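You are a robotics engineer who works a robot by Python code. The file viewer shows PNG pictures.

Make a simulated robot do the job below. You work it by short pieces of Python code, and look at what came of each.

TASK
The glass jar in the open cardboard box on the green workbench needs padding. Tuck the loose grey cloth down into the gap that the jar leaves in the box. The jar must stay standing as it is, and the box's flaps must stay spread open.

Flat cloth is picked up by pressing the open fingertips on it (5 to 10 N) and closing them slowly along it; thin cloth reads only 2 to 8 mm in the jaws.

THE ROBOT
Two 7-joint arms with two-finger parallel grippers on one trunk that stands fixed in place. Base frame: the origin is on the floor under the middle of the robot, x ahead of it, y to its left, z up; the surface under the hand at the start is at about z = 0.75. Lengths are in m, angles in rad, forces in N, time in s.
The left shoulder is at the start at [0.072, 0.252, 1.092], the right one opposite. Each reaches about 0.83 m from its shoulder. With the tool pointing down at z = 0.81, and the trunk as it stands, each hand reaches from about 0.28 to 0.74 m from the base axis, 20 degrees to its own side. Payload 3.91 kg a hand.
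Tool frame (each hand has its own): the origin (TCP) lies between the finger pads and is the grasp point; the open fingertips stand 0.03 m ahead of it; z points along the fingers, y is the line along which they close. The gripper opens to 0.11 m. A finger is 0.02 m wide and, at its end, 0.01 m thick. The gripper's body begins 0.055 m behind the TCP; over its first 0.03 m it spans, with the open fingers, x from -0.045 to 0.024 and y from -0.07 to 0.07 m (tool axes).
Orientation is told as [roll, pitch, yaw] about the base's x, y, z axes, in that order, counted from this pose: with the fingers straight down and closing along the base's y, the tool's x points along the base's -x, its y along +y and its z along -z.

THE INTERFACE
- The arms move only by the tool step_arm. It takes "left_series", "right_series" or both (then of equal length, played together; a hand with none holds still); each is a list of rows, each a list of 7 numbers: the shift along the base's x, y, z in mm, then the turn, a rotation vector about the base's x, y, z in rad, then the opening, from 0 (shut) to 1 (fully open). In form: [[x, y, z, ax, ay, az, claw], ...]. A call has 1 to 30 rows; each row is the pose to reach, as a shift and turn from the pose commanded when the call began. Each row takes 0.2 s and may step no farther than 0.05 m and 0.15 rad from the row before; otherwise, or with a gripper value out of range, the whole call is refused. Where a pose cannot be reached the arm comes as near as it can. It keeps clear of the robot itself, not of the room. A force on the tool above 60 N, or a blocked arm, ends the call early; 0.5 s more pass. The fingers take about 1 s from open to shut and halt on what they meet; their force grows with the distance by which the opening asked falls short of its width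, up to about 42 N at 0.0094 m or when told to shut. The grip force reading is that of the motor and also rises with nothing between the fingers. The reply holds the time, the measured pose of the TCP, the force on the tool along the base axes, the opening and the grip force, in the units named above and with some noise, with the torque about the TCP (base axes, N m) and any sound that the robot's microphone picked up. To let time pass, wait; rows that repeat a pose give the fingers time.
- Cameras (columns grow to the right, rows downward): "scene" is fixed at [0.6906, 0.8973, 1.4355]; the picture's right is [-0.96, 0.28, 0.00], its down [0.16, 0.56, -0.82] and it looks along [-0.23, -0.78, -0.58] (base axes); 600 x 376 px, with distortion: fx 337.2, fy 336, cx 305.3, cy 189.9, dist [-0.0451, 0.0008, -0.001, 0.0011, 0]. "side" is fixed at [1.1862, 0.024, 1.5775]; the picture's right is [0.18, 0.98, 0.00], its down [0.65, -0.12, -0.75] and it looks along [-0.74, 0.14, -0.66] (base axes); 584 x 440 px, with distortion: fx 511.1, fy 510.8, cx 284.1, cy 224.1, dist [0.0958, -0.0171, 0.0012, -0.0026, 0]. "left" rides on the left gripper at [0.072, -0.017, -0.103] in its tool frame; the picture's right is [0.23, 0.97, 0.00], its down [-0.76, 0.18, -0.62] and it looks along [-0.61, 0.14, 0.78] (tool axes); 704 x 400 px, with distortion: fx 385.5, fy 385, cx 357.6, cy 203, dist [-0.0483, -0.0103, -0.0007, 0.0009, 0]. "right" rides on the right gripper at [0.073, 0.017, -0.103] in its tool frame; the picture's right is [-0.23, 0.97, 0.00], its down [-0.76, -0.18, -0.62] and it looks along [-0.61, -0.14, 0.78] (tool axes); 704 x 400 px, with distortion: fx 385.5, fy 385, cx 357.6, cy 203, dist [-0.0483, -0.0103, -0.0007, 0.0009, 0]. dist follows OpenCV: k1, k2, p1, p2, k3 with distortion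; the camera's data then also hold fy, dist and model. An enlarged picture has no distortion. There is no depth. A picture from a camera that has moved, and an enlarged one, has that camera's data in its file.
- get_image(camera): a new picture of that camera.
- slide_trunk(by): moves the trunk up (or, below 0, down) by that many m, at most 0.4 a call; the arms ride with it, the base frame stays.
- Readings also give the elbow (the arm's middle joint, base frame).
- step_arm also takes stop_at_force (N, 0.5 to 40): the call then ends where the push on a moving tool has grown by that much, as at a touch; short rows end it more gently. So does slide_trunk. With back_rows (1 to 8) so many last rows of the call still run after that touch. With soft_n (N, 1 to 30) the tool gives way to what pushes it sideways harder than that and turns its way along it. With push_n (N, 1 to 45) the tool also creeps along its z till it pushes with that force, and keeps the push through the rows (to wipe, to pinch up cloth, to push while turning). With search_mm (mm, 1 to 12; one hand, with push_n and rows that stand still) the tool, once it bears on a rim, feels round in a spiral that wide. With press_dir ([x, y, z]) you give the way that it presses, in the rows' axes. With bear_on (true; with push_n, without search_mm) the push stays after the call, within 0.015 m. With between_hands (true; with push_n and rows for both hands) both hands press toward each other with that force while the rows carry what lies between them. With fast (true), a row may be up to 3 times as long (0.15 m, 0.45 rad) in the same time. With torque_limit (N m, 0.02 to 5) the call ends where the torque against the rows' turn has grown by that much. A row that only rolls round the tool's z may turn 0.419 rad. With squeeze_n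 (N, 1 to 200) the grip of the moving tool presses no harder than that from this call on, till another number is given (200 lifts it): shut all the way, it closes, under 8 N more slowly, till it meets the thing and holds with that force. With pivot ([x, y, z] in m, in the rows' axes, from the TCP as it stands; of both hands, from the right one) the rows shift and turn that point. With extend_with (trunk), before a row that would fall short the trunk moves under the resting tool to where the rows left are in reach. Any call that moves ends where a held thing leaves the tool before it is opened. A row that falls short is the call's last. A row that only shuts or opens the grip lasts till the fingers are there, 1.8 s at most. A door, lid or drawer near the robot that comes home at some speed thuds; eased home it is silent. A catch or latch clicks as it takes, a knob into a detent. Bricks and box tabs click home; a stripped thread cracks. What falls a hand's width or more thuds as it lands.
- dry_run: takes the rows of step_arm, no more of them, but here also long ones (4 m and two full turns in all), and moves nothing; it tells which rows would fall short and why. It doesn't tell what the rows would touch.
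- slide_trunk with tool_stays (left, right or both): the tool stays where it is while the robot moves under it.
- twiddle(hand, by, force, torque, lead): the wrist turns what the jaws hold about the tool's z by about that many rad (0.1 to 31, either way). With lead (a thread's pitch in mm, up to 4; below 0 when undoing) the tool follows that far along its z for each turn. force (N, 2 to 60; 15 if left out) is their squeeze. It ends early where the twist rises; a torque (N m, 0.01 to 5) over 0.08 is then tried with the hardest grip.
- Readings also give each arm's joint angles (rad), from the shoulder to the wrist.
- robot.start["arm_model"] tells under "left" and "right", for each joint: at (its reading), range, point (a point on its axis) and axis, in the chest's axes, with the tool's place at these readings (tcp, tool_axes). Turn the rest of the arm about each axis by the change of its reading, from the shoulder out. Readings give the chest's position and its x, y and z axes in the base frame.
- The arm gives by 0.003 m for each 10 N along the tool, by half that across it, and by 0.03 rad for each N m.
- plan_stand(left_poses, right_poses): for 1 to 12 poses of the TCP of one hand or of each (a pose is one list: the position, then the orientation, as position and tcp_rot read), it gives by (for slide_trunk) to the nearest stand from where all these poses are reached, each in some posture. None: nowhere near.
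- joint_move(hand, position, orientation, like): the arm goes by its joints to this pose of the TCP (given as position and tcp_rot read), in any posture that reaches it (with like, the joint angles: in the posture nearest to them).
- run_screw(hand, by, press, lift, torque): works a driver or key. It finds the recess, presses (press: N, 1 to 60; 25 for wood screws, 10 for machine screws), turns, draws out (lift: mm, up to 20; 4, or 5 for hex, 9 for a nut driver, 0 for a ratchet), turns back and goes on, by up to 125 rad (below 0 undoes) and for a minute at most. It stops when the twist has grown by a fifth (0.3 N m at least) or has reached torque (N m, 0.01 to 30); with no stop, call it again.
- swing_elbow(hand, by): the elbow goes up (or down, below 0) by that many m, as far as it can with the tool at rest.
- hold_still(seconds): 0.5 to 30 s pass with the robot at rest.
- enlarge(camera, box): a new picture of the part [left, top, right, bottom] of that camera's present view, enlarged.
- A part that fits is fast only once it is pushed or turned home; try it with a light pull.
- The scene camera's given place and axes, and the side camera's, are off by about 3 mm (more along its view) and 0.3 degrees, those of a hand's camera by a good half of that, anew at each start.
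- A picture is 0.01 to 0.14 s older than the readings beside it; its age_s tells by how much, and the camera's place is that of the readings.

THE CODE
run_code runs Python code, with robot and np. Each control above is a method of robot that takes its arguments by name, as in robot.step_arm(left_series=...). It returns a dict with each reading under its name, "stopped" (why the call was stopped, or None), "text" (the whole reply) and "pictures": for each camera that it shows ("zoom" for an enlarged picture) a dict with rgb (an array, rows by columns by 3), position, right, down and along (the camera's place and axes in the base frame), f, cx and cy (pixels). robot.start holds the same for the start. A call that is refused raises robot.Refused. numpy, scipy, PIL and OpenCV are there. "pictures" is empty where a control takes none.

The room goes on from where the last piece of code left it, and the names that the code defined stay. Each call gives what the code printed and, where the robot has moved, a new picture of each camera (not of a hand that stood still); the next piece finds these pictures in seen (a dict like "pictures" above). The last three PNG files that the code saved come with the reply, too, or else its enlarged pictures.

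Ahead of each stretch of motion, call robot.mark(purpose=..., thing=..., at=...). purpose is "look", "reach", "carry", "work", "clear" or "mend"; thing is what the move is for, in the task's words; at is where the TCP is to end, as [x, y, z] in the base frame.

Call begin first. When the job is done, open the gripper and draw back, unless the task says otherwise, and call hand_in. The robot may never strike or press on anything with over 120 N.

Request:
begin()

```text
The code runs in /workdir/runs/start0.
time: 0.0
left_position: [0.3503, 0.2997, 1.211]
left_tcp_rot: [-0.001, 0.0, 0.002]
left_contact_force: [0.0, -0.2, -0.2]
left_ft_torque: [0.0, 0.02, 0.02]
left_gripper_width: 0.1098
left_grasp_force: 0.1
left_joint angles: [0.349, 2.239, 0.852, 1.913, 2.419, -1.805, 0.806]
left_elbow: [0.1286, 0.4998, 1.3075]
right_position: [0.4314, 0.0317, 1.1696]
right_tcp_rot: [0.001, 0.0, -0.001]
right_contact_force: [0.0, -0.6, -0.2]
right_ft_torque: [0.02, -0.02, 0.0]
right_gripper_width: 0.11
right_grasp_force: 0.1
right_joint angles: [2.468, 0.042, -1.185, 1.386, 1.89, -2.011, 1.489]
right_elbow: [0.3805, -0.2395, 1.2216]
trunk travel left (down, up): [-0.356, 0.158]
chest position: [0.0539, 0.001, 1.1024]
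chest axes: [[0.8631, 0.0, -0.5051], [0.0, 1.0, 0.0], [0.5051, 0.0, 0.8631]]
at 0 s; pictures: scene, right, left, side
```

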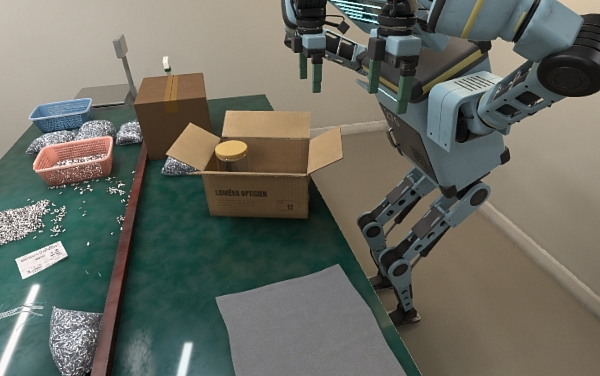

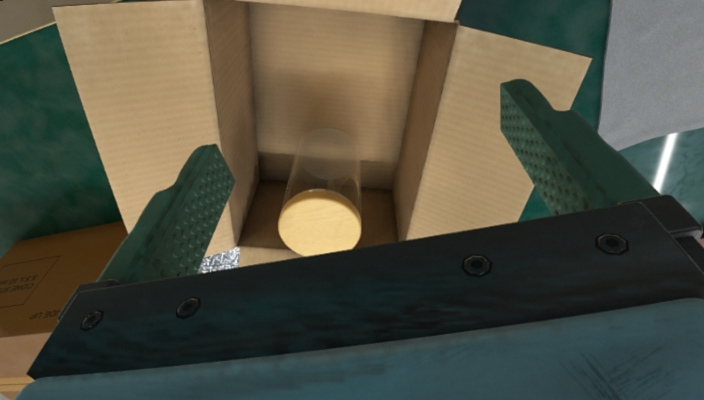

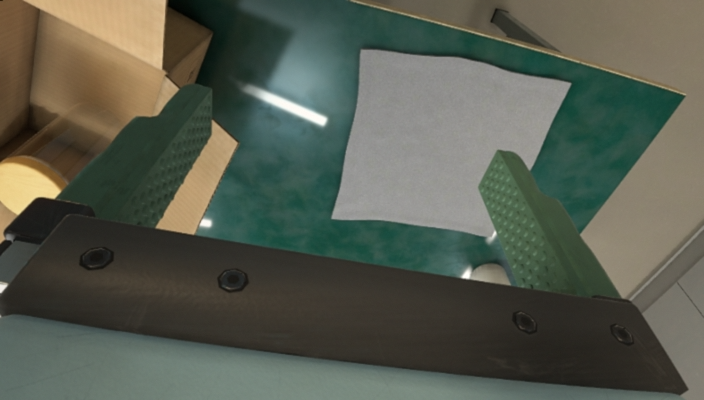

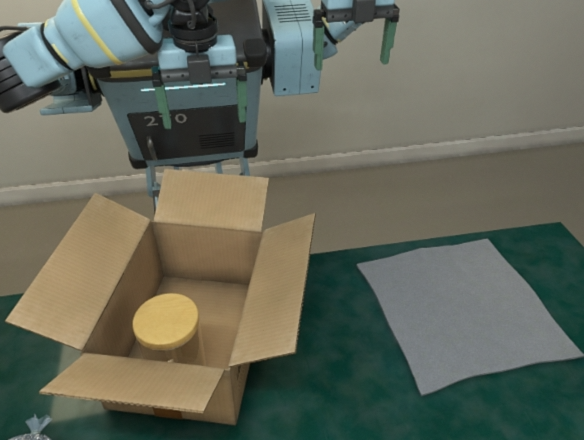

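```python
import numpy as np, cv2
from PIL import Image
S=robot.start
print(S.keys())
for k,p in S['pictures'].items():
    print(k,{a:(b if a!='rgb' else b.shape) for a,b in p.items()})
print(S['arm_model'])
z1=robot.enlarge(camera='side',box=[0,150,340,440])
z2=robot.enlarge(camera='scene',box=[150,90,360,230])
z3=robot.enlarge(camera='side',box=[334,210,584,420])
for n,z in zip('abc',(z1,z2,z3)):
    p=z['pictures']['zoom']; print({a:(b if a!='rgb' else b.shape) for a,b in p.items()})
    Image.fromarray(p['rgb']).save(n+'.png')
```

```text
dict_keys(['stopped', 'text', 'time', 'left_position', 'left_tcp_rot', 'left_contact_force', 'left_ft_torque', 'left_gripper_width', 'left_grasp_force', 'left_joint angles', 'left_elbow', 'right_position', 'right_tcp_rot', 'right_contact_force', 'right_ft_torque', 'right_gripper_width', 'right_grasp_force', 'right_joint angles', 'right_elbow', 'trunk travel left (down, up)', 'chest position', 'chest axes', 'pictures', 'arm_model'])
scene {'position': array([0.6906, 0.8973, 1.4355]), 'right': array([-0.9602,  0.2794,  0.    ]), 'down': array([ 0.1618,  0.556 , -0.8153]), 'along': array([-0.2278, -0.7828, -0.579 ]), 'f': 337.2, 'cx': 305.3, 'cy': 189.9, 'fy': 336.0, 'dist': array([-0.0451,  0.0008, -0.001 ,  0.0011,  0.    ]), 'model': 'radial', 'age_s': 0.108, 'rgb': (376, 600, 3)}
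right {'position': array([0.3576, 0.0488, 1.2736]), 'right': array([ 2.282e-01,  9.736e-01, -9.000e-04]), 'down': array([ 0.7607, -0.1777,  0.6244]), 'along': array([ 0.6077, -0.1432, -0.7811]), 'f': 385.5, 'cx': 357.6, 'cy': 203.0, 'fy': 385.0, 'dist': array([-0.0483, -0.0103, -0.0007,  0.0009,  0.    ]), 'model': 'radial', 'age_s': 0.035, 'rgb': (400, 704, 3)}
left {'position': array([0.2774, 0.2834, 1.3135]), 'right': array([-2.278e-01,  9.737e-01, -6.000e-04]), 'down': array([0.7609, 0.1784, 0.6238]), 'along': array([ 0.6076,  0.1416, -0.7816]), 'f': 385.5, 'cx': 357.6, 'cy': 203.0, 'fy': 385.0, 'dist': array([-0.0483, -0.0103, -0.0007,  0.0009,  0.    ]), 'model': 'radial', 'age_s': 0.02, 'rgb': (400, 704, 3)}
side {'position': array([1.1862, 0.024 , 1.5775]), 'right': array([0.1811, 0.9835, 0.    ]), 'down': array([ 0.6498, -0.1197, -0.7506]), 'along': array([-0.7382,  0.1359, -0.6607]), 'f': 511.1, 'cx': 284.1, 'cy': 224.1, 'fy': 510.8, 'dist': array([ 0.0958, -0.0171,  0.0012, -0.0026,  0.    ]), 'model': 'radial', 'age_s': 0.072, 'rgb': (440, 584, 3)}
{'left': {'at': [0.34959, 2.23943, 0.8512, 1.91288, 2.41885, -1.80397, 0.80687], 'range': [[-1.15192, 2.96706], [-0.40143, 2.56563], [-2.56563, 2.56563], [0.03491, 2.51327], [-2.86234, 2.86234], [-2.00713, 2.00713], [-3.00197, 3.00197]], 'point': [[0.02, 0.182, 0.0], [0.02, 0.252, 0.0], [-0.0012, 0.3303, 0.0581], [-0.0382, 0.4992, 0.2172], [0.0057, 0.4476, 0.2946], [0.1026, 0.3009, 0.4073], [0.1304, 0.3009, 0.3598]], 'axis': [[0.0, -1.0, 0.0], [0.9395, 0.0, 0.3425], [0.2123, -0.7847, -0.5824], [0.8837, 0.4085, -0.2283], [-0.4641, 0.7024, -0.5396], [-0.623, -0.6919, -0.3648], [-0.5053, 0.0, 0.8629]], 'slides': [False, False, False, False, False, False, False], 'tcp': [0.1986, 0.3009, 0.2433], 'tool_axes': [[-0.8629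, -0.0003, -0.5053], [-0.0002, 1.0, -0.0002], [0.5053, 0.0, -0.8629]]}, 'right': {'at': [2.46755, 0.04206, -1.18525, 1.38527, 1.89106, -2.00992, 1.48807], 'range': [[-1.15192, 2.96706], [-0.40143, 2.56563], [-2.56563, 2.56563], [0.03491, 2.51327], [-2.86234, 2.86234], [-2.00713, 2.00713], [-3.00197, 3.00197]], 'point': [[0.02, -0.182, 0.0], [0.02, -0.252, 0.0], [0.0823, -0.2562, 0.0779], [0.2194, -0.2382, 0.2678], [0.2246, -0.1559, 0.3291], [0.1933, 0.0326, 0.4136], [0.2211, 0.0325, 0.3661]], 'axis': [[0.0, -1.0, 0.0], [0.7813, 0.0, -0.6241], [0.6236, -0.042, 0.7806], [-0.7338, -0.3757, 0.566], [-0.1499, 0.9021, 0.4046], [0.8599, -0.083, 0.5037], [0.5054, -0.0004, -0.8629]], 'slides': [False, False, False, False, False, False, False], 'tcp': [0.2893, 0.0325, 0.2496], 'tool_axes': [[-0.8629, 0.0005, -0.5054], [0.0006, 1.0, -0.0001], [0.5054, -0.0004, -0.8629]]}}
{'position': array([1.1862, 0.024 , 1.5775]), 'right': array([0.1811, 0.9835, 0.    ]), 'down': array([ 0.6498, -0.1197, -0.7506]), 'along': array([-0.7382,  0.1359, -0.6607]), 'f': 790.7, 'cx': 456.9, 'cy': 114.4, 'age_s': 0.072, 'rgb': (443, 584, 3)}
{'position': array([0.6906, 0.8973, 1.4355]), 'right': array([-0.9602,  0.2794,  0.    ]), 'down': array([ 0.1618,  0.556 , -0.8153]), 'along': array([-0.2278, -0.7828, -0.579 ]), 'f': 891.7, 'cx': 435.8, 'cy': 268.5, 'age_s': 0.108, 'rgb': (377, 600, 3)}
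{'position': array([1.1862, 0.024 , 1.5775]), 'right': array([0.1811, 0.9835, 0.    ]), 'down': array([ 0.6498, -0.1197, -0.7506]), 'along': array([-0.7382,  0.1359, -0.6607]), 'f': 1092.0, 'cx': -47.2, 'cy': 30.1, 'age_s': 0.072, 'rgb': (443, 584, 3)}
at 0 s; pictures: a.png, b.png, c.png
```

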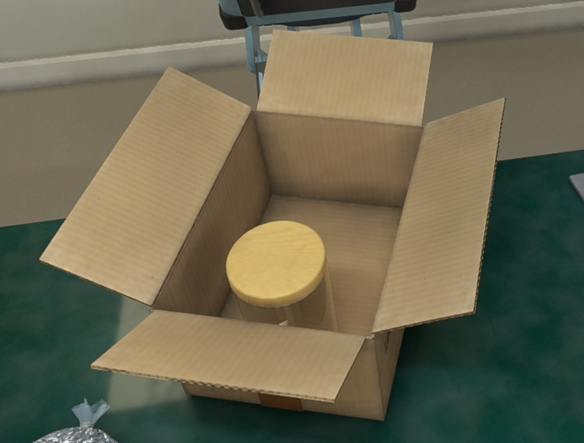

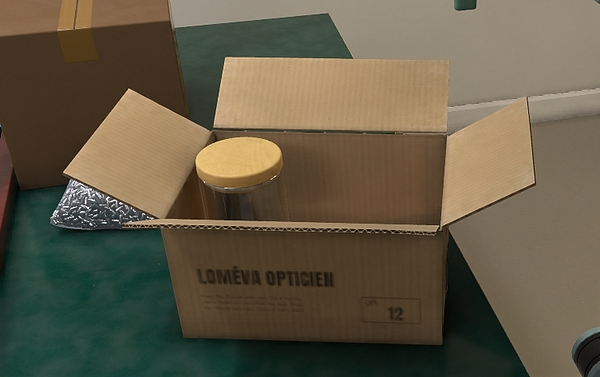

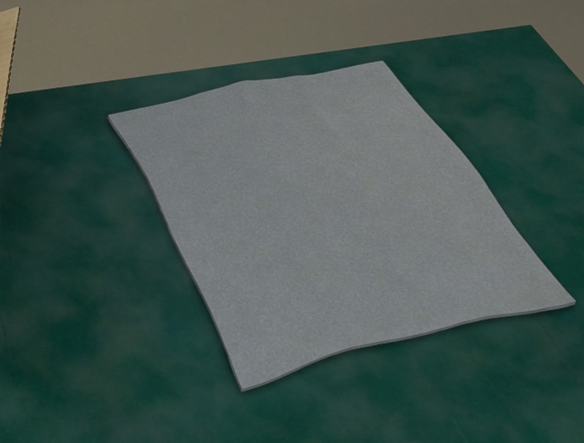

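```python
def ray(p,u,v):
    f=p['f']; fy=p.get('fy',f)
    K=np.array([[f,0,p['cx']],[0,fy,p['cy']],[0,0,1.]])
    d=np.array(p.get('dist',np.zeros(5)),float)
    x,y=cv2.undistortPoints(np.array([[[u,v]]],float),K,d)[0,0]
    r=x*np.array(p['right'])+y*np.array(p['down'])+np.array(p['along'])
    return np.array(p['position']),r/np.linalg.norm(r)
def onz(p,u,v,z):
    o,r=ray(p,u,v); return o+r*(z-o[2])/r[2]
def tri(*obs):
    A=np.zeros((3,3));b=np.zeros(3);rs=[]
    for p,u,v in obs:
        o,r=ray(p,u,v);M=np.eye(3)-np.outer(r,r);A+=M;b+=M@o;rs.append((o,M))
    X=np.linalg.solve(A,b)
    return X.round(4),[round(float(np.linalg.norm(M@(X-o))),4) for o,M in rs]
def proj(p,X):
    X=np.atleast_2d(np.array(X,float))-p['position']
    c=np.stack([X@p['right'],X@p['down'],X@p['along']],1)
    f=p['f']; fy=p.get('fy',f)
    K=np.array([[f,0,p['cx']],[0,fy,p['cy']],[0,0,1.]])
    return cv2.projectPoints(c,np.zeros(3),np.zeros(3),K,np.array(p.get('dist',np.zeros(5)),float))[0][:,0]
np.set_printoptions(precision=4,suppress=True)
A,B,C=[z['pictures']['zoom'] for z in (z1,z2,z3)]
P0=S['pictures']
print('near right top',tri((A,254,111),(B,446,134)))
print('near left top',tri((A,423,126),(B,441,229),(P0['right'],457,23)))
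print('far right top',tri((A,152,308),(B,213,131)))
print('far left top',tri((A,371,335),(B,164,220)))
print('far left bottom',tri((A,384,420),(B,183,338)))
print('lid',tri((A,276,259),(B,239,158),(P0['right'],320,225)))
print('flap near',tri((A,273,30),(B,527,96)),tri((A,433,42),(B,535,183)))
print('flap right',tri((A,168,67),(B,449,60)),tri((A,39,260),(B,225,57)))
print('flap far',tri((A,91,366),(B,129,88)),tri((A,335,401),(B,64,173)))
print('flap left',tri((A,505,98),(B,436,230),(P0['right'],591,58)),tri((A,475,312),(B,122,224)))
for uv in [(108,116),(384,61),(576,302),(242,389)]: print('cloth',onz(C,*uv,0.755))
print(tri((C,108,116),(P0['scene'],338,264),(P0['left'],361,49)))
print(tri((C,242,388),(P0['scene'],216,297),(P0['left'],332,218)))
print(tri((C,384,61),(P0['left'],571,83)))
print('lid edges',[onz(A,u,v,0.91) for u,v in[(227,262),(326,255)]])
print('floor',onz(A,272,194,.755),onz(A,402,208,.755), onz(B,442,345,.75))
for n,(c,b) in zip('abc',[('right',[200,0,500,280]),('left',[300,20,620,260]),('scene',[190,240,420,376])]):
    Image.fromarray(robot.enlarge(camera=c,box=b)['pictures']['zoom']['rgb']).save(n+'.png')
```

```text
near right top (array([ 0.3888, -0.0935,  0.912 ]), [0.0003, 0.0003])
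near left top (array([0.4585, 0.1154, 0.9114]), [0.0018, 0.0024, 0.0024])
far right top (array([ 0.675 , -0.1908,  0.9107]), [0.001, 0.001])
far left top (array([0.7457, 0.0205, 0.9133]), [0.0004, 0.0004])
far left bottom (array([0.7501, 0.0237, 0.7511]), [0.0016, 0.0016])
lid (array([ 0.6506, -0.0665,  0.9297]), [0.0007, 0.0024, 0.0021])
flap near (array([ 0.2936, -0.0601,  0.9675]), [0.0001, 0.0001]) (array([0.3625, 0.1446, 0.9686]), [0.0015, 0.0015])
flap right (array([ 0.356 , -0.1889,  0.9713]), [0.0001, 0.0001]) (array([ 0.6435, -0.2844,  0.9707]), [0.0002, 0.0002])
flap far (array([ 0.7696, -0.2179,  0.9694]), [0.0006, 0.0006]) (array([ 0.8387, -0.0148,  0.9674]), [0.0005, 0.0005])
flap left (array([0.4911, 0.2082, 0.9713]), [0.002, 0.0012, 0.0026]) (array([0.7784, 0.1156, 0.9725]), [0.0001, 0.0001])
cloth [0.4304 0.3283 0.755 ]
cloth [0.4043 0.6522 0.755 ]
cloth [0.7272 0.6716 0.755 ]
cloth [0.7541 0.3476 0.755 ]
(array([0.4357, 0.3276, 0.7572]), [0.0025, 0.0036, 0.0034])
(array([0.7558, 0.3469, 0.7565]), [0.0015, 0.0022, 0.0022])
(array([0.4115, 0.6441, 0.7613]), [0.0026, 0.0026])
lid edges [array([ 0.6281, -0.1197,  0.91  ]), array([ 0.6377, -0.0165,  0.91  ])]
floor [ 0.3873 -0.0946  0.755 ] [0.4468 0.0826 0.755 ] [0.4576 0.1228 0.75  ]
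at 0 s; pictures: a.png, b.png, c.png
```

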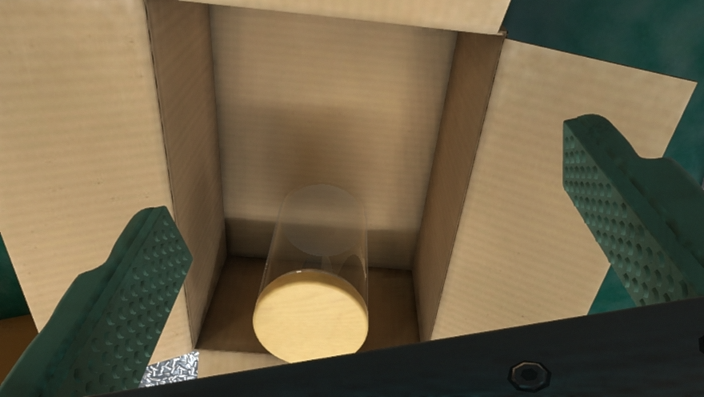

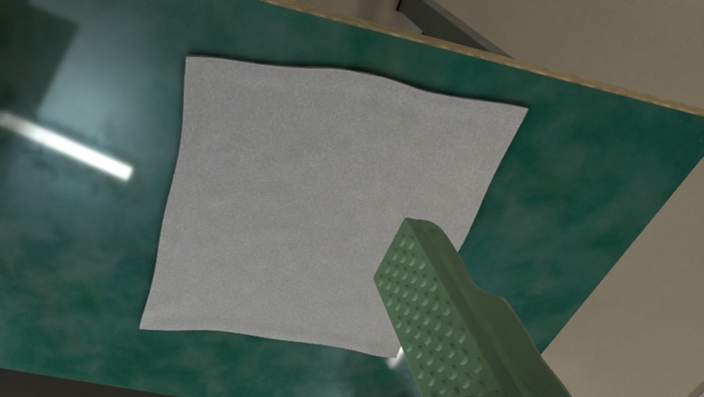

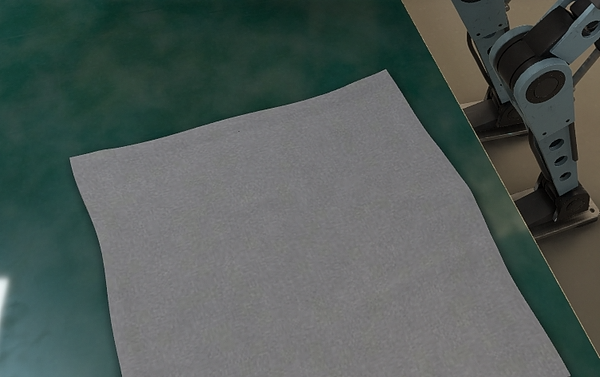

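```python
from scipy.spatial.transform import Rotation as Rot
L0=np.array(S['left_position']);R0=np.array(S['right_position'])
def row(p,yaw,g,p0=L0): return list((np.array(p)-p0)*1000)+[0,0,yaw,g]
for yaw2 in(-0.325,1.246,-1.896):
    r=robot.dry_run(left_series=[row([.58,.497,.83],.07,.8),row([.58,.497,.78],.07,.8),row([.56,.47,1.25],.07,0),row([.515,-.02,1.25],yaw2,0),row([.515,-.02,.82],yaw2,0)],
       right_series=[row([.40,-.30,1.17],0,1,R0)]*5)
    print(yaw2,r['text'])
for n,(c,b) in zip('ab',[('scene',[270,0,450,125]),('side',[130,0,420,140])]):
    Image.fromarray(robot.enlarge(camera=c,box=b)['pictures']['zoom']['rgb']).save(n+'.png')
```

```text
-0.325 left hand would fall short: row 3, 4, 5 (row 3: joint 2, 6 at its end (1 is at the shoulder); short by 0.011 m and 0.0 rad; another posture of the arm reaches the last pose; with extend_with the robot looks for a place from which the rows are in reach)
right hand would fall short: row 1, 2, 3, 4, 5 (row 1: the arm would meet the robot's body; short by 0.3 m and 0.0 rad; another posture of the arm reaches the last pose; with extend_with the robot looks for a place from which the rows are in reach)
1.246 left hand would fall short: row 3, 4, 5 (row 3: joint 2, 6 at its end (1 is at the shoulder); short by 0.011 m and 0.0 rad; another posture of the arm reaches the last pose; with extend_with the robot looks for a place from which the rows are in reach)
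right hand would fall short: row 1, 2, 3, 4, 5 (row 1: the arm would meet the robot's body; short by 0.3 m and 0.0 rad; another posture of the arm reaches the last pose; with extend_with the robot looks for a place from which the rows are in reach)
-1.896 left hand would fall short: row 3, 4, 5 (row 3: joint 2, 6 at its end (1 is at the shoulder); short by 0.011 m and 0.0 rad; another posture of the arm reaches the last pose; with extend_with the robot looks for a place from which the rows are in reach)
right hand would fall short: row 1, 2, 3, 4, 5 (row 1: the arm would meet the robot's body; short by 0.3 m and 0.0 rad; another posture of the arm reaches the last pose; with extend_with the robot looks for a place from which the rows are in reach)
at 0 s; pictures: scene, side, a.png, b.png
```

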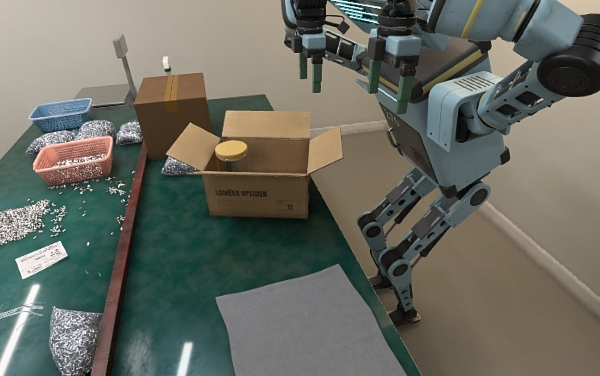

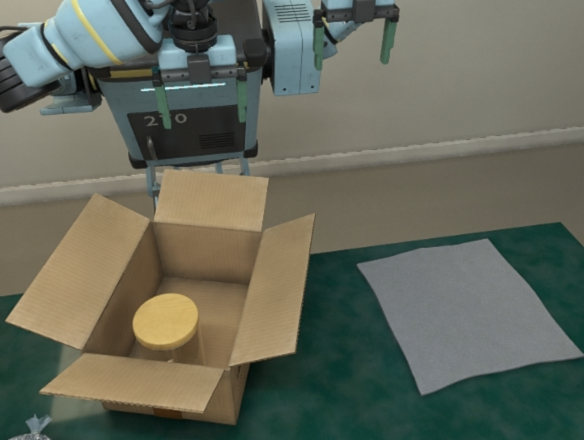

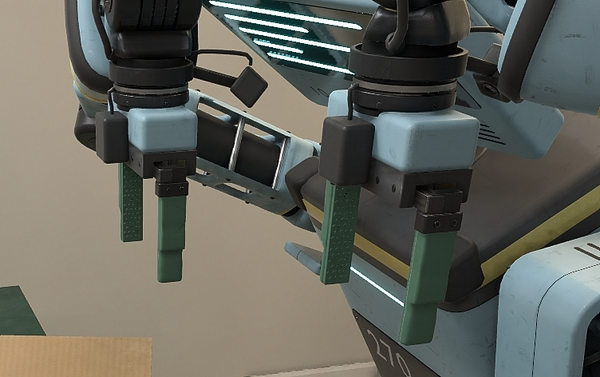

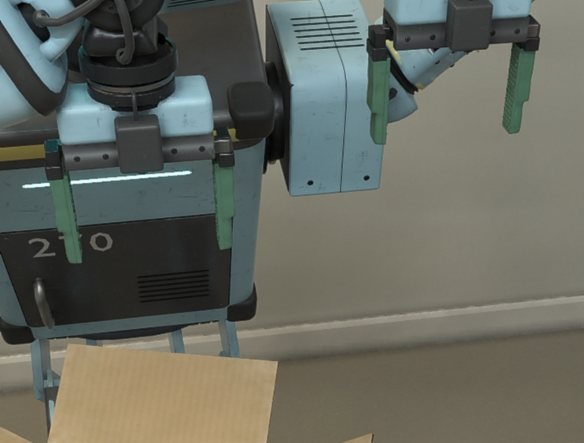

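```python
def rowR(p,rv,g,p0): return list((np.array(p)-p0)*1000)+list(rv)+[g]
for p,rv in [([.45,-.30,1.15],[0,0,0]),([.48,-.30,1.12],[0,0,0]),([.45,-.32,1.10],[0,0,0]),([.5,-.30,1.17],[0,-.3,0]),([.42,-.34,1.10],[0,0,0]),([.45,-.33,1.14],[0,-.3,0])]:
    print(p,rv,robot.dry_run(right_series=[rowR(p,rv,1,R0)])['text'])
for z in (1.2,1.23,1.26):
  for yaw in (-.325,1.246,-1.896):
    print(z,yaw,robot.plan_stand(left_poses=[[.58,.497,.78,0,0,.07],[.55,.4,z,0,0,0],[.515,-.02,z,0,0,yaw],[.515,-.02,.82,0,0,yaw]])['text'])
```

```text
[0.45, -0.3, 1.15] [0, 0, 0] every row is in reach
[0.48, -0.3, 1.12] [0, 0, 0] every row is in reach
[0.45, -0.32, 1.1] [0, 0, 0] every row is in reach
[0.5, -0.3, 1.17] [0, -0.3, 0] every row is in reach
[0.42, -0.34, 1.1] [0, 0, 0] every row is in reach
[0.45, -0.33, 1.14] [0, -0.3, 0] right hand would fall short: row 1 (row 1: the arm would meet the robot's body; short by 0.329 m and 0.279 rad; another posture of the arm reaches the last pose; with extend_with the robot looks for a place from which the rows are in reach)
1.2 -0.325 by: None
1.2 1.246 by: None
1.2 -1.896 by: None
1.23 -0.325 by: None
1.23 1.246 by: None
1.23 -1.896 by: None
1.26 -0.325 by: None
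1.26 1.246 by: None
1.26 -1.896 by: None
at 0 s; pictures: scene, side
```

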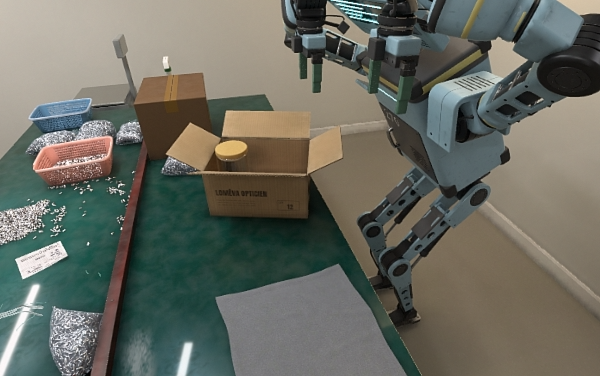

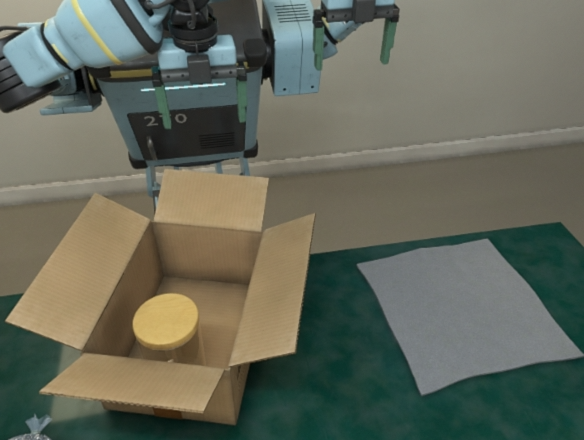

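```python
for pose in [[.58,.497,.78,0,0,.07],[.55,.4,1.2,0,0,0],[.515,-.02,1.2,0,0,-.325],[.515,-.02,1.15,0,0,-.325],[.515,-.02,1.1,0,0,-.325],[.515,-.02,1.25,0,0,-.325],[.515,-.02,.82,0,0,-.325]]:
    print(pose,robot.plan_stand(left_poses=[pose])['text'])
RP=[.45,-.33,1.10]
def ori(yaw,tilt=0,az=0):
    # fingers lean toward azimuth az by tilt
    return Rot.from_rotvec(tilt*np.array([np.sin(az),-np.cos(az),0]))*Rot.from_rotvec([0,0,yaw])
for z in (1.22,1.26):
 for t in (0,.2,.4):
  for yaw2 in(-0.325,1.246,-1.896):
    ls=[row([.58,.497,.83],.07,.8),row([.58,.497,.78],.07,.8),row([.56,.47,1.05],.07,0),rowR([.53,.36,z],ori(0,t,0).as_rotvec(),0,L0),rowR([.515,-.02,z],ori(yaw2,t,-.7).as_rotvec(),0,L0),row([.515,-.02,1.08],yaw2,0),row([.515,-.02,.82],yaw2,0)]
    r=robot.dry_run(left_series=ls,right_series=[row(RP,0,1,R0)]*len(ls))
    print(z,t,yaw2,r['text'])
```

```text
[0.58, 0.497, 0.78, 0, 0, 0.07] by: -0.2
[0.55, 0.4, 1.2, 0, 0, 0] by: 0.1
[0.515, -0.02, 1.2, 0, 0, -0.325] by: 0.1
[0.515, -0.02, 1.15, 0, 0, -0.325] by: 0.1
[0.515, -0.02, 1.1, 0, 0, -0.325] by: 0.1
[0.515, -0.02, 1.25, 0, 0, -0.325] by: 0.1
[0.515, -0.02, 0.82, 0, 0, -0.325] by: 0.0
1.22 0 -0.325 left hand would fall short: row 5, 6, 7 (row 5: joint 2, 6 at its end (1 is at the shoulder); short by 0.26 m and 0.227 rad; another posture of the arm reaches the last pose; with extend_with the robot looks for a place from which the rows are in reach)
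1.22 0 1.246 left hand would fall short: row 5, 6, 7 (row 5: joint 2, 6 at its end (1 is at the shoulder); short by 0.26 m and 0.855 rad; another posture of the arm reaches the last pose; with extend_with the robot looks for a place from which the rows are in reach)
1.22 0 -1.896 left hand would fall short: row 5, 6, 7 (row 5: joint 2, 6 at its end (1 is at the shoulder); short by 0.258 m and 1.292 rad; another posture of the arm reaches the last pose; with extend_with the robot looks for a place from which the rows are in reach)
1.22 0.2 -0.325 left hand would fall short: row 5, 6, 7 (row 5: joint 2 at its end (1 is at the shoulder); short by 0.207 m and 0.192 rad; another posture of the arm reaches the last pose; with extend_with the robot looks for a place from which the rows are in reach)
1.22 0.2 1.246 left hand would fall short: row 5, 6, 7 (row 5: joint 2 at its end (1 is at the shoulder); short by 0.214 m and 0.698 rad; another posture of the arm reaches the last pose; with extend_with the robot looks for a place from which the rows are in reach)
1.22 0.2 -1.896 left hand would fall short: row 5, 6, 7 (row 5: joint 2 at its end (1 is at the shoulder); short by 0.204 m and 1.012 rad; another posture of the arm reaches the last pose; with extend_with the robot looks for a place from which the rows are in reach)
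1.22 0.4 -0.325 left hand would fall short: row 5, 6, 7 (row 5: joint 2 at its end (1 is at the shoulder); short by 0.16 m and 0.157 rad; another posture of the arm reaches the last pose; with extend_with the robot looks for a place from which the rows are in reach)
1.22 0.4 1.246 left hand would fall short: row 5, 6, 7 (row 5: joint 2 at its end (1 is at the shoulder); short by 0.174 m and 0.611 rad; another posture of the arm reaches the last pose; with extend_with the robot looks for a place from which the rows are in reach)
1.22 0.4 -1.896 left hand would fall short: row 5, 6, 7 (row 5: joint 2 at its end (1 is at the shoulder); short by 0.155 m and 0.75 rad; another posture of the arm reaches the last pose; with extend_with the robot looks for a place from which the rows are in reach)
1.26 0 -0.325 left hand would fall short: row 5, 6, 7 (row 5: joint 2, 6 at its end (1 is at the shoulder); short by 0.322 m and 0.279 rad; another posture of the arm reaches the last pose; with extend_with the robot looks for a place from which the rows are in reach)
1.26 0 1.246 left hand would fall short: row 5, 6, 7 (row 5: joint 2, 6 at its end (1 is at the shoulder); short by 0.318 m and 1.047 rad; another posture of the arm reaches the last pose; with extend_with the robot looks for a place from which the rows are in reach)
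1.26 0 -1.896 left hand would fall short: row 5, 6, 7 (row 5: joint 2, 6 at its end (1 is at the shoulder); short by 0.321 m and 1.606 rad; another posture of the arm reaches the last pose; with extend_with the robot looks for a place from which the rows are in reach)
1.26 0.2 -0.325 left hand would fall short: row 5, 6, 7 (row 5: joint 2 at its end (1 is at the shoulder); short by 0.244 m and 0.209 rad; another posture of the arm reaches the last pose; with extend_with the robot looks for a place from which the rows are in reach)
1.26 0.2 1.246 left hand would fall short: row 5, 6, 7 (row 5: joint 2 at its end (1 is at the shoulder); short by 0.252 m and 0.838 rad; another posture of the arm reaches the last pose; with extend_with the robot looks for a place from which the rows are in reach)
1.26 0.2 -1.896 left hand would fall short: row 5, 6, 7 (row 5: joint 2 at its end (1 is at the shoulder); short by 0.235 m and 1.152 rad; another posture of the arm reaches the last pose; with extend_with the robot looks for a place from which the rows are in reach)
1.26 0.4 -0.325 left hand would fall short: row 5, 6, 7 (row 5: joint 2 at its end (1 is at the shoulder); short by 0.187 m and 0.192 rad; another posture of the arm reaches the last pose; with extend_with the robot looks for a place from which the rows are in reach)
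1.26 0.4 1.246 left hand would fall short: row 5, 6, 7 (row 5: joint 2 at its end (1 is at the shoulder); short by 0.202 m and 0.698 rad; another posture of the arm reaches the last pose; with extend_with the robot looks for a place from which the rows are in reach)
1.26 0.4 -1.896 left hand would fall short: row 5, 6, 7 (row 5: joint 2 at its end (1 is at the shoulder); short by 0.18 m and 0.873 rad; another posture of the arm reaches the last pose; with extend_with the robot looks for a place from which the rows are in reach)
at 0 s; pictures: scene, side
```

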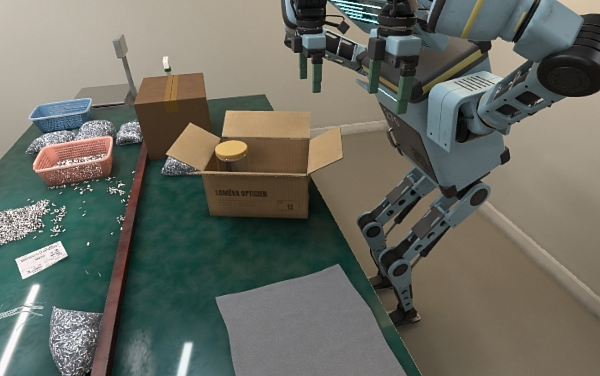

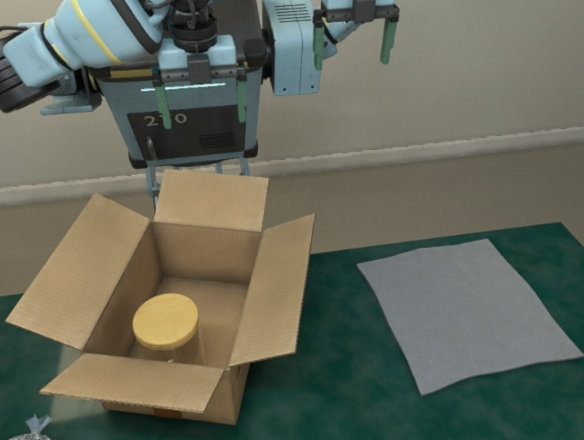

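```python
from scipy.optimize import least_squares
AM=S['arm_model']
CP=np.array(S['chest position']);CA=np.array(S['chest axes']).T
def fk(q,hand='left',cp=None,ca=None):
    cp=CP if cp is None else cp; ca=CA if ca is None else ca
    m=AM[hand];R=np.eye(3);t=np.zeros(3);pts=[]
    for i in range(7):
        p=np.array(m['point'][i]);a=np.array(m['axis'][i]);a/=np.linalg.norm(a)
        pts.append(cp+ca@(R@p+t))
        Ri=Rot.from_rotvec(a*(q[i]-m['at'][i])).as_matrix()
        t=R@(p-Ri@p)+t;R=R@Ri
    return cp+ca@(R@np.array(m['tcp'])+t),ca@R@np.array(m['tool_axes']).T,np.array(pts)
print(fk(S['left_joint angles']))
D=np.diag([-1.,1,-1])
rng=np.array(AM['left']['range'])
def ik(p,Ro,q0,w=0.0):
    Rt=Ro.as_matrix()@D
    def f(q):
        x,R,_=fk(q)
        m=np.minimum(q-rng[:,0],rng[:,1]-q)
        return np.r_[x-p,0.3*Rot.from_matrix(R@Rt.T).as_rotvec(),1e-3*(q-q0),w*np.maximum(0,.4-m)]
    s=least_squares(f,np.clip(q0,rng[:,0]+1e-3,rng[:,1]-1e-3),bounds=(rng[:,0],rng[:,1]),max_nfev=60)
    return s.x,np.linalg.norm(s.fun[:6])
rs=np.random.RandomState(0)
for p,o in [([.58,.497,.78],ori(.07)),([.58,.497,.86],ori(.07)),([.515,-.02,1.22],ori(-.325)),([.515,-.02,1.22],ori(-.325,.3,-.7)),([.515,-.02,.82],ori(-.325))]:
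    print(p)
    for k in range(8):
        q,e=ik(np.array(p),o,rs.uniform(rng[:,0],rng[:,1]),.01)
        if e<.02: print('  ',q.round(2),round(e,4),fk(q)[2][3])
```

```text
(array([0.348, 0.302, 1.212]), array([[-1.    ,  0.0011, -0.0006],
       [ 0.0011,  1.    ,  0.0002],
       [ 0.0006,  0.0001, -1.    ]]), array([[0.0712, 0.183 , 1.0923],
       [0.0712, 0.253 , 1.0923],
       [0.0822, 0.3313, 1.1531],
       [0.1307, 0.5003, 1.309 ],
       [0.2077, 0.4487, 1.3537],
       [0.3482, 0.3019, 1.4021],
       [0.3481, 0.3019, 1.347 ]]))
[0.58, 0.497, 0.78]
   [ 1.78  0.96 -1.43  1.1  -1.68  1.39 -2.93] 0.0002 [0.2772 0.5085 1.0296]
   [ 1.61 -0.03  1.09  1.1   2.22  1.71  2.31] 0.0 [0.3713 0.2708 0.9463]
   [2.19 0.01 2.18 1.1  1.18 1.08 2.23] 0.0 [0.4039 0.2819 1.1041]
   [ 1.91  0.96 -1.65  1.1  -1.56  1.31 -2.93] 0.0002 [0.2817 0.5089 1.0491]
   [ 1.44  0.85 -0.74  1.1   1.06 -1.63  0.13] 0.0 [0.2715 0.4888 0.966 ]
   [ 1.69 -0.06  1.26  1.1  -1.08 -1.62 -0.89] 0.0 [0.3815 0.2606 0.9687]
[0.58, 0.497, 0.86]
   [ 1.9  -0.11  1.38  1.18 -1.32 -1.65 -0.97] 0.0001 [0.4    0.2469 1.0329]
   [ 1.81  0.99 -1.22  1.18 -1.76  1.61 -2.91] 0.0002 [0.2718 0.5158 1.0437]
   [-0.49  2.57  0.06  1.17 -0.43  0.93  3.  ] 0.0015 [0.3259 0.4327 1.2127]
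   [ 1.81  0.99 -1.22  1.18 -1.76  1.61 -2.91] 0.0002 [0.2719 0.5158 1.0437]
   [ 1.91 -0.11  1.39  1.18  1.81  1.64  2.17] 0.0001 [0.4003 0.2466 1.0347]
[0.515, -0.02, 1.22]
   [ 2.8  -0.07 -1.76  0.83 -0.89  1.87 -2.53] 0.0002 [0.3263 0.199  1.3013]
[0.515, -0.02, 1.22]
   [ 2.62  0.13 -1.34  1.22  1.83 -1.74  0.87] 0.0001 [0.358  0.2675 1.2632]
   [ 2.66  0.14 -1.42  1.22  1.9  -1.69  0.86] 0.0001 [0.3507 0.2701 1.2747]
   [ 2.65  0.14 -1.4   1.22 -1.25  1.7  -2.28] 0.0001 [0.3524 0.2696 1.2721]
   [ 2.64  0.14 -1.38  1.22  1.87 -1.71  0.87] 0.0001 [0.3543 0.269  1.2691]
   [ 2.63  0.13 -1.37  1.22 -1.28  1.72 -2.27] 0.0001 [0.3555 0.2685 1.2672]
[0.515, -0.02, 0.82]
   [ 2.26  0.04 -2.06  1.41 -1.31  1.14 -2.2 ] 0.0 [0.4027 0.2402 1.1324]
   [ 1.82  0.12 -1.44  1.4   1.28 -1.62  0.93] 0.0 [0.3934 0.2637 1.0045]
   [ 2.32  0.01 -2.14  1.4   1.92 -1.07  0.92] 0.0 [0.3998 0.2306 1.1486]
at 0 s; pictures: none, as the robot has not moved
```

```python
q0=np.array(S['left_joint angles'])
for seed in ([1.9,0.96,-1.65,1.1,1.58,-1.31,0.21],[2.2,0.96,-1.95,1.1,1.8,-1.2,0.21],[1.7,0.96,-1.2,1.1,1.4,-1.5,0.21]):
    q1,e=ik(np.array([.58,.497,.83]),ori(.07),np.array(seed))
    print(q1,e)
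    for s in np.linspace(0,1,9):
        x,R,pts=fk(q0+(q1-q0)*s); print('  ',x,R[:,2],pts[3])
# cloth middle
cs=np.array([[0.4357,0.3276],[0.7558,0.3469],[0.7285,0.669],[0.408,0.648]]);print(cs.mean(0))
```

```text
[ 1.9944  0.9963 -1.6312  1.1565  1.5782 -1.4109  0.2313] 7.403575066954436e-07
   [0.348 0.302 1.212] [-0.0006  0.0002 -1.    ] [0.1307 0.5003 1.309 ]
   [0.3709 0.3929 1.2033] [ 0.1055 -0.1318 -0.9856] [0.0923 0.5354 1.2697]
   [0.3853 0.4763 1.1647] [ 0.1877 -0.2379 -0.953 ] [0.0714 0.5624 1.2186]
   [0.4018 0.5353 1.0991] [ 0.2268 -0.3201 -0.9198] [0.0709 0.5795 1.1634]
   [0.427  0.5609 1.0192] [ 0.2168 -0.3762 -0.9008] [0.0908 0.586  1.1123]
   [0.461  0.5554 0.941 ] [ 0.1636 -0.3932 -0.9048] [0.1277 0.5818 1.0729]
   [0.4995 0.5312 0.878 ] [ 0.0869 -0.3484 -0.9333] [0.1758 0.5677 1.0511]
   [0.539  0.5064 0.8386] [ 0.0199 -0.2196 -0.9754] [0.2276 0.5452 1.0497]
   [0.58  0.497 0.83 ] [-0.  0. -1.] [0.2758 0.5161 1.0687]
[ 2.2026  0.9674 -1.9977  1.1565  1.7682 -1.2832  0.2179] 5.939643775844257e-07
   [0.348 0.302 1.212] [-0.0006  0.0002 -1.    ] [0.1307 0.5003 1.309 ]
   [0.3697 0.3948 1.1993] [ 0.0972 -0.1619 -0.982 ] [0.0885 0.5366 1.2681]
   [0.3842 0.4766 1.1541] [ 0.1794 -0.2985 -0.9374] [0.0666 0.5642 1.214 ]
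   [0.4033 0.5285 1.0811] [ 0.2187 -0.4043 -0.8881] [0.0686 0.581  1.1563]
   [0.4325 0.5426 0.9964] [ 0.2041 -0.4732 -0.857 ] [0.0933 0.5862 1.1054]
   [0.469  0.5259 0.9178] [ 0.143  -0.4894 -0.8603] [0.1358 0.5801 1.0704]
   [0.5064 0.4978 0.8581] [ 0.0614 -0.4275 -0.9019] [0.1876 0.5643 1.0573]
   [0.5424 0.4821 0.8255] [ 0.0006 -0.2649 -0.9643] [0.2396 0.5406 1.0683]
   [0.58  0.497 0.83 ] [-0.  0. -1.] [0.2827 0.5116 1.1016]
[ 1.7508  0.9756 -1.2072  1.1564  1.3658 -1.5567  0.2168] 4.982740410774978e-07
   [0.348 0.302 1.212] [-0.0006  0.0002 -1.    ] [0.1307 0.5003 1.309 ]
   [0.3724 0.3914 1.207 ] [ 0.1159 -0.1055 -0.9876] [0.0969 0.5352 1.2694]
   [0.3874 0.4757 1.1742] [ 0.1994 -0.1837 -0.9625] [0.078  0.562  1.2195]
   [0.4023 0.54   1.1153] [ 0.238  -0.2426 -0.9405] [0.0767 0.5791 1.1651]
   [0.4243 0.5747 1.0402] [ 0.2297 -0.2844 -0.9308] [0.0933 0.5858 1.1129]
   [0.4556 0.5787 0.9629] [ 0.1809 -0.3002 -0.9366] [0.1259 0.5818 1.0691]
   [0.4939 0.5588 0.8964] [ 0.1074 -0.2705 -0.9567] [0.1703 0.5677 1.039 ]
   [0.5358 0.5272 0.8501] [ 0.0357 -0.174  -0.9841] [0.221  0.5442 1.0257]
   [0.58  0.497 0.83 ] [-0.  0. -1.] [0.2719 0.5129 1.0305]
[0.582  0.4979]
at 0 s; pictures: none, as the robot has not moved
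```

```python
robot.mark(purpose='reach',thing='loose grey cloth',at=[.581,.498,.785])
r=robot.joint_move(hand='left',position=[.581,.498,.83],orientation=[0,0,.07],like=[1.9944,0.9963,-1.6312,1.1565,1.5782,-1.4109,0.2313])
print(r['text'])
```

```text
time: 5.2
left_position: [0.5819, 0.4994, 0.8306]
left_tcp_rot: [0.001, -0.002, 0.067]
left_contact_force: [1.2, 0.1, -0.1]
left_ft_torque: [0.01, 0.0, 0.0]
left_gripper_width: 0.1098
left_grasp_force: 0.1
left_joint angles: [1.953, 1.0, -1.55, 1.154, 1.538, -1.442, 0.223]
left_elbow: [0.2727, 0.5147, 1.0629]
right_position: [0.4313, 0.0316, 1.1699]
right_tcp_rot: [0.001, 0.0, -0.001]
right_contact_force: [-0.5, -0.8, 0.8]
right_ft_torque: [-0.02, 0.03, 0.0]
right_gripper_width: 0.11
right_grasp_force: 0.1
right_joint angles: [2.471, 0.042, -1.183, 1.382, 1.892, -2.012, 1.487]
right_elbow: [0.3797, -0.2362, 1.2196]
trunk travel left (down, up): [-0.356, 0.158]
chest position: [0.0556, 0.0003, 1.1011]
chest axes: [[0.8623, -0.0001, -0.5064], [0.0, 1.0, -0.0001], [0.5064, 0.0, 0.8623]]
at 5 s; pictures: scene, left, side
```

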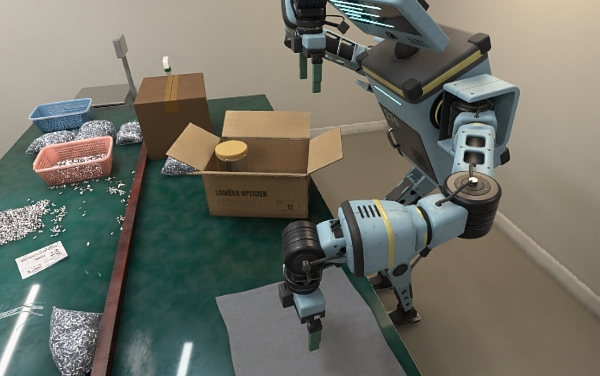

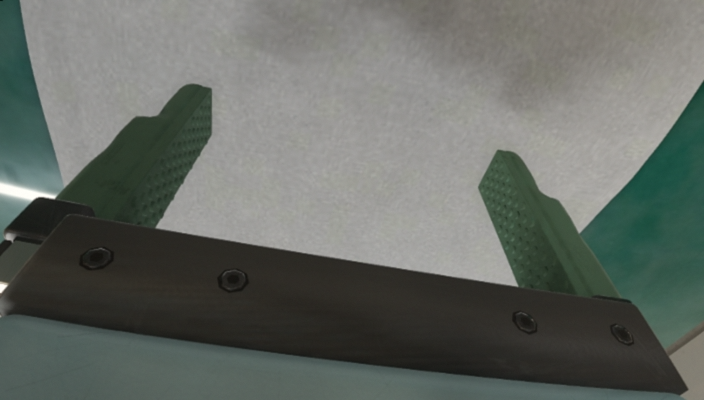

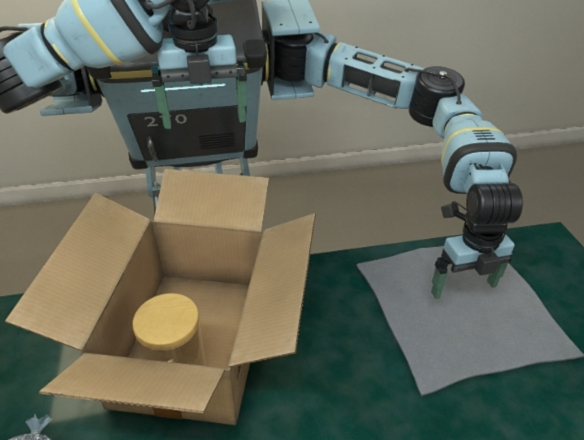

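```python
L1=np.array([.581,.498,.83])
for z,t in ((1.2,.2),(1.24,.3),(1.27,.4)):
  for yaw2 in(-0.325,1.246,-1.896):
    o0=ori(.07).inv()
    W=[([.581,.498,.78],ori(.07)),([.56,.47,1.05],ori(.07)),([.53,.36,z],ori(0,t,0)),([.515,-.02,z],ori(yaw2,t,-.5)),([.515,-.02,1.08],ori(yaw2)),([.515,-.02,.82],ori(yaw2))]
    ls=[rowR(p,(o*o0).as_rotvec(),0,L1) for p,o in W]
    print(z,t,yaw2,robot.dry_run(left_series=ls,right_series=[row(RP,0,1,R0)]*len(ls))['text'])
robot.mark(purpose='reach',thing='loose grey cloth',at=[.581,.498,.784])
zs=[-10,-20,-28,-35,-40,-44,-48,-52,-55]
gs=[.95,.9,.85,.85,.85,.85,.85,.85,.85]
r=robot.step_arm(left_series=[[0,0,z,0,0,0,g] for z,g in zip(zs,gs)],stop_at_force=4)
print(r['text'])
```

```text
1.2 0.2 -0.325 every row is in reach
1.2 0.2 1.246 every row is in reach
1.2 0.2 -1.896 every row is in reach
1.24 0.3 -0.325 every row is in reach
1.24 0.3 1.246 every row is in reach
1.24 0.3 -1.896 every row is in reach
1.27 0.4 -0.325 every row is in reach
1.27 0.4 1.246 every row is in reach
1.27 0.4 -1.896 every row is in reach
time: 8.1
left_position: [0.5807, 0.4978, 0.7844]
left_tcp_rot: [0.001, -0.002, 0.067]
left_contact_force: [0.4, -0.2, 2.3]
left_ft_torque: [0.0, 0.04, 0.05]
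left_gripper_width: 0.0903
left_grasp_force: 1.3
left_joint angles: [1.859, 0.969, -1.541, 1.105, 1.524, -1.354, 0.206]
left_elbow: [0.2788, 0.5095, 1.0399]
right_position: [0.4311, 0.0314, 1.1696]
right_tcp_rot: [0.001, 0.0, -0.001]
right_contact_force: [1.3, -0.4, 0.1]
right_ft_torque: [-0.01, 0.01, -0.01]
right_gripper_width: 0.11
right_grasp_force: 0.0
right_joint angles: [2.471, 0.04, -1.183, 1.382, 1.892, -2.012, 1.487]
right_elbow: [0.3791, -0.2392, 1.2224]
left joints allow a turn about the tool's z of: [3.142, -2.793]
trunk travel left (down, up): [-0.355, 0.16]
chest position: [0.0554, 0.0, 1.1011]
chest axes: [[0.8624, 0.0001, -0.5062], [0.0, 1.0, 0.0002], [0.5062, -0.0002, 0.8624]]
stopped in row 9 (left hand): the force on the tool changed by as much as was asked; the commanded pose now lies on the row's line, as far along as the tool got
at 8 s; pictures: scene, left, side
```

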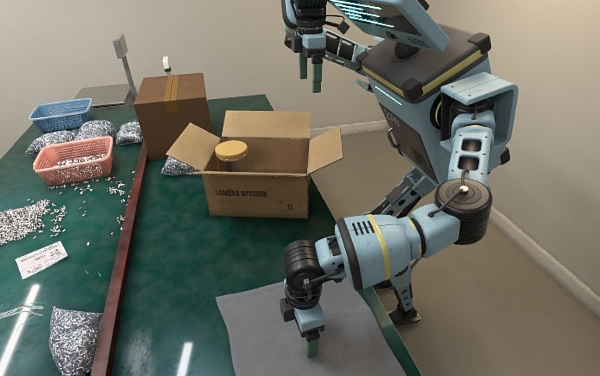

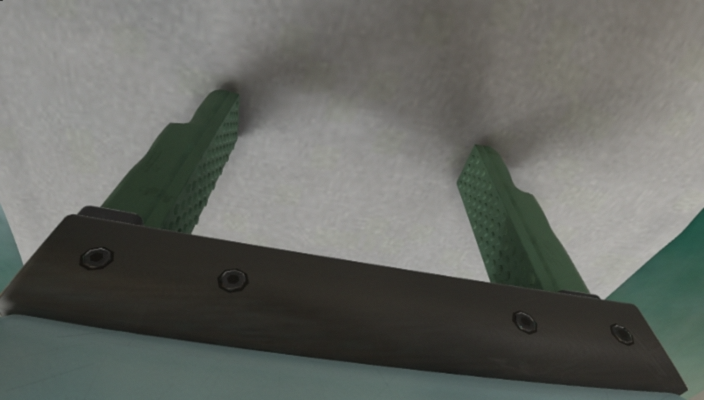

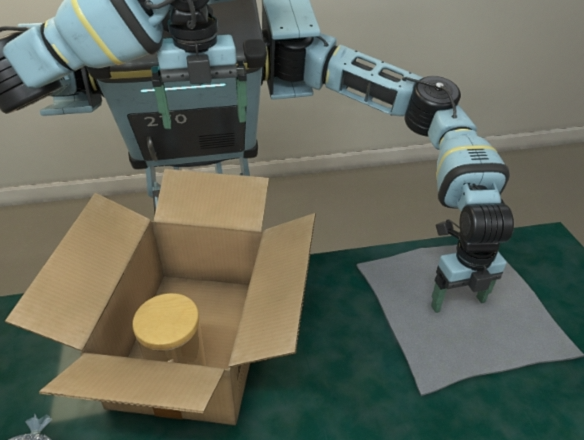

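```python
robot.mark(purpose='work',thing='loose grey cloth',at=[.581,.498,.783])
gs=list(np.linspace(.82,0,15))+[0]
r=robot.step_arm(left_series=[[0,0,0,0,0,0,float(g)] for g in gs],push_n=7)
print(r['text'])
```

```text
time: 12.0
left_position: [0.5813, 0.497, 0.7823]
left_tcp_rot: [0.0, 0.001, 0.064]
left_contact_force: [0.3, -1.3, 6.7]
left_mean force: [-0.29, -0.05, 6.93]
left_ft_torque: [-0.05, 0.0, -0.06]
left_gripper_width: 0.0086
left_grasp_force: 40.3
left_joint angles: [1.855, 0.965, -1.534, 1.098, 1.52, -1.358, 0.201]
left_elbow: [0.2829, 0.51, 1.0366]
right_position: [0.431, 0.0312, 1.1697]
right_tcp_rot: [0.001, 0.0, -0.001]
right_contact_force: [0.7, -0.2, -0.1]
right_mean force: [0.18, 0.0, 0.01]
right_ft_torque: [-0.02, 0.03, 0.02]
right_gripper_width: 0.11
right_grasp_force: 0.1
right_joint angles: [2.471, 0.04, -1.183, 1.382, 1.892, -2.012, 1.487]
right_elbow: [0.3791, -0.2392, 1.2224]
left joints allow a turn about the tool's z of: [3.142, -2.793]
trunk travel left (down, up): [-0.355, 0.16]
chest position: [0.0541, 0.0007, 1.1004]
chest axes: [[0.8625, 0.0002, -0.5061], [0.0, 1.0, 0.0004], [0.5061, -0.0004, 0.8625]]
at 12 s; pictures: scene, left, side
```

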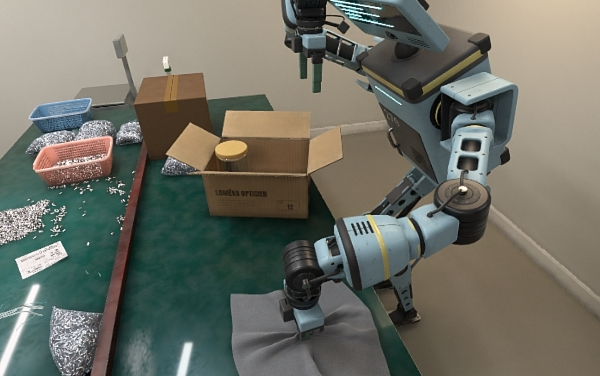

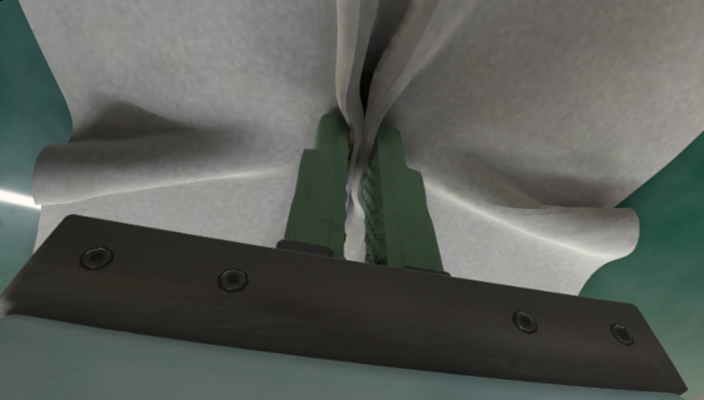

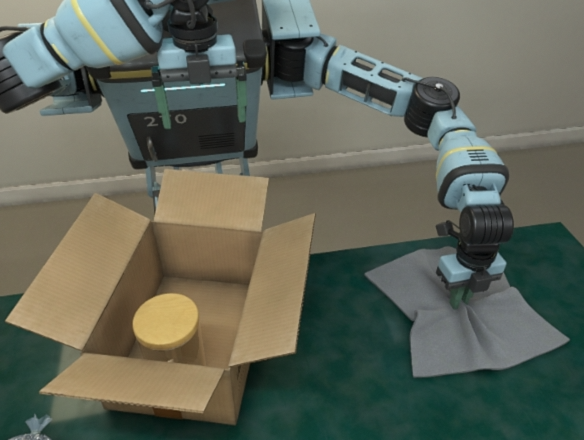

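```python
from scipy.interpolate import PchipInterpolator
def cur(r,h): return np.array(r[h+'_position']),Rot.from_euler('xyz',r[h+'_tcp_rot'])
def path(r,h,W,n,g0,ease=.25):
    # W: list of (pos, Rot, grip); smooth rows from the present pose
    p0,o0=cur(r,h)
    K=np.array([[0,0,0,0,0,0,g0]]+[list((np.array(p)-p0)*1000)+list((o*o0.inv()).as_rotvec())+[g] for p,o,g in W],float)
    d=np.maximum(np.linalg.norm(np.diff(K[:,:3],axis=0),axis=1)/50,np.linalg.norm(np.diff(K[:,3:6],axis=0),axis=1)/.15)+1e-3
    s=np.r_[0,np.cumsum(d)];s/=s[-1]
    t=(np.arange(n)+.5)/n; v=np.minimum(1,np.minimum(t,1-t)/ease); u=np.cumsum(v)/v.sum()
    rows=PchipInterpolator(s,K)(np.clip(u,0,1)); rows[:,6]=np.clip(rows[:,6],0,1)
    dd=np.diff(np.vstack([K[0],rows]),axis=0)
    print(h,'max step',np.linalg.norm(dd[:,:3],axis=1).max().round(1),np.linalg.norm(dd[:,3:6],axis=1).max().round(3))
    return rows.tolist()
ls=path(r,'left',[([.58,.495,.90],ori(.064),0),([.55,.45,1.08],ori(.064),0)],16,0)
rsr=path(r,'right',[(RP,ori(0),1)],16,1)
d=robot.dry_run(left_series=ls,right_series=rsr)['text'];print(d)
if 'every row' in d:
    robot.mark(purpose='carry',thing='loose grey cloth',at=[.55,.45,1.08])
    r=robot.step_arm(left_series=ls,right_series=rsr);print(r['text'])
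```

```text
left max step 26.0 0.0
right max step 30.7 0.0
every row is in reach
time: 15.7
left_position: [0.5504, 0.4506, 1.0781]
left_tcp_rot: [0.002, 0.004, 0.067]
left_contact_force: [-0.5, 0.3, 0.4]
left_ft_torque: [0.01, 0.0, -0.04]
left_gripper_width: 0.0087
left_grasp_force: 39.7
left_joint angles: [2.429, 0.988, -1.508, 1.293, 1.656, -1.943, 0.393]
left_elbow: [0.2712, 0.5105, 1.1557]
right_position: [0.4486, -0.3289, 1.1036]
right_tcp_rot: [0.001, -0.002, -0.001]
right_contact_force: [0.4, -0.2, 1.2]
right_ft_torque: [-0.02, 0.02, 0.04]
right_gripper_width: 0.11
right_grasp_force: 0.0
right_joint angles: [2.555, 1.052, -1.504, 1.845, 1.925, -1.939, 0.866]
right_elbow: [0.2421, -0.523, 1.1702]
left joints allow a turn about the tool's z of: [3.316, -2.618]
right joints allow a turn about the tool's z of: [2.094, -3.84]
trunk travel left (down, up): [-0.355, 0.16]
chest position: [0.0557, 0.0013, 1.0973]
chest axes: [[0.8601, -0.0001, -0.5101], [0.0, 1.0, -0.0001], [0.5101, 0.0001, 0.8601]]
at 16 s; pictures: scene, right, left, side
```

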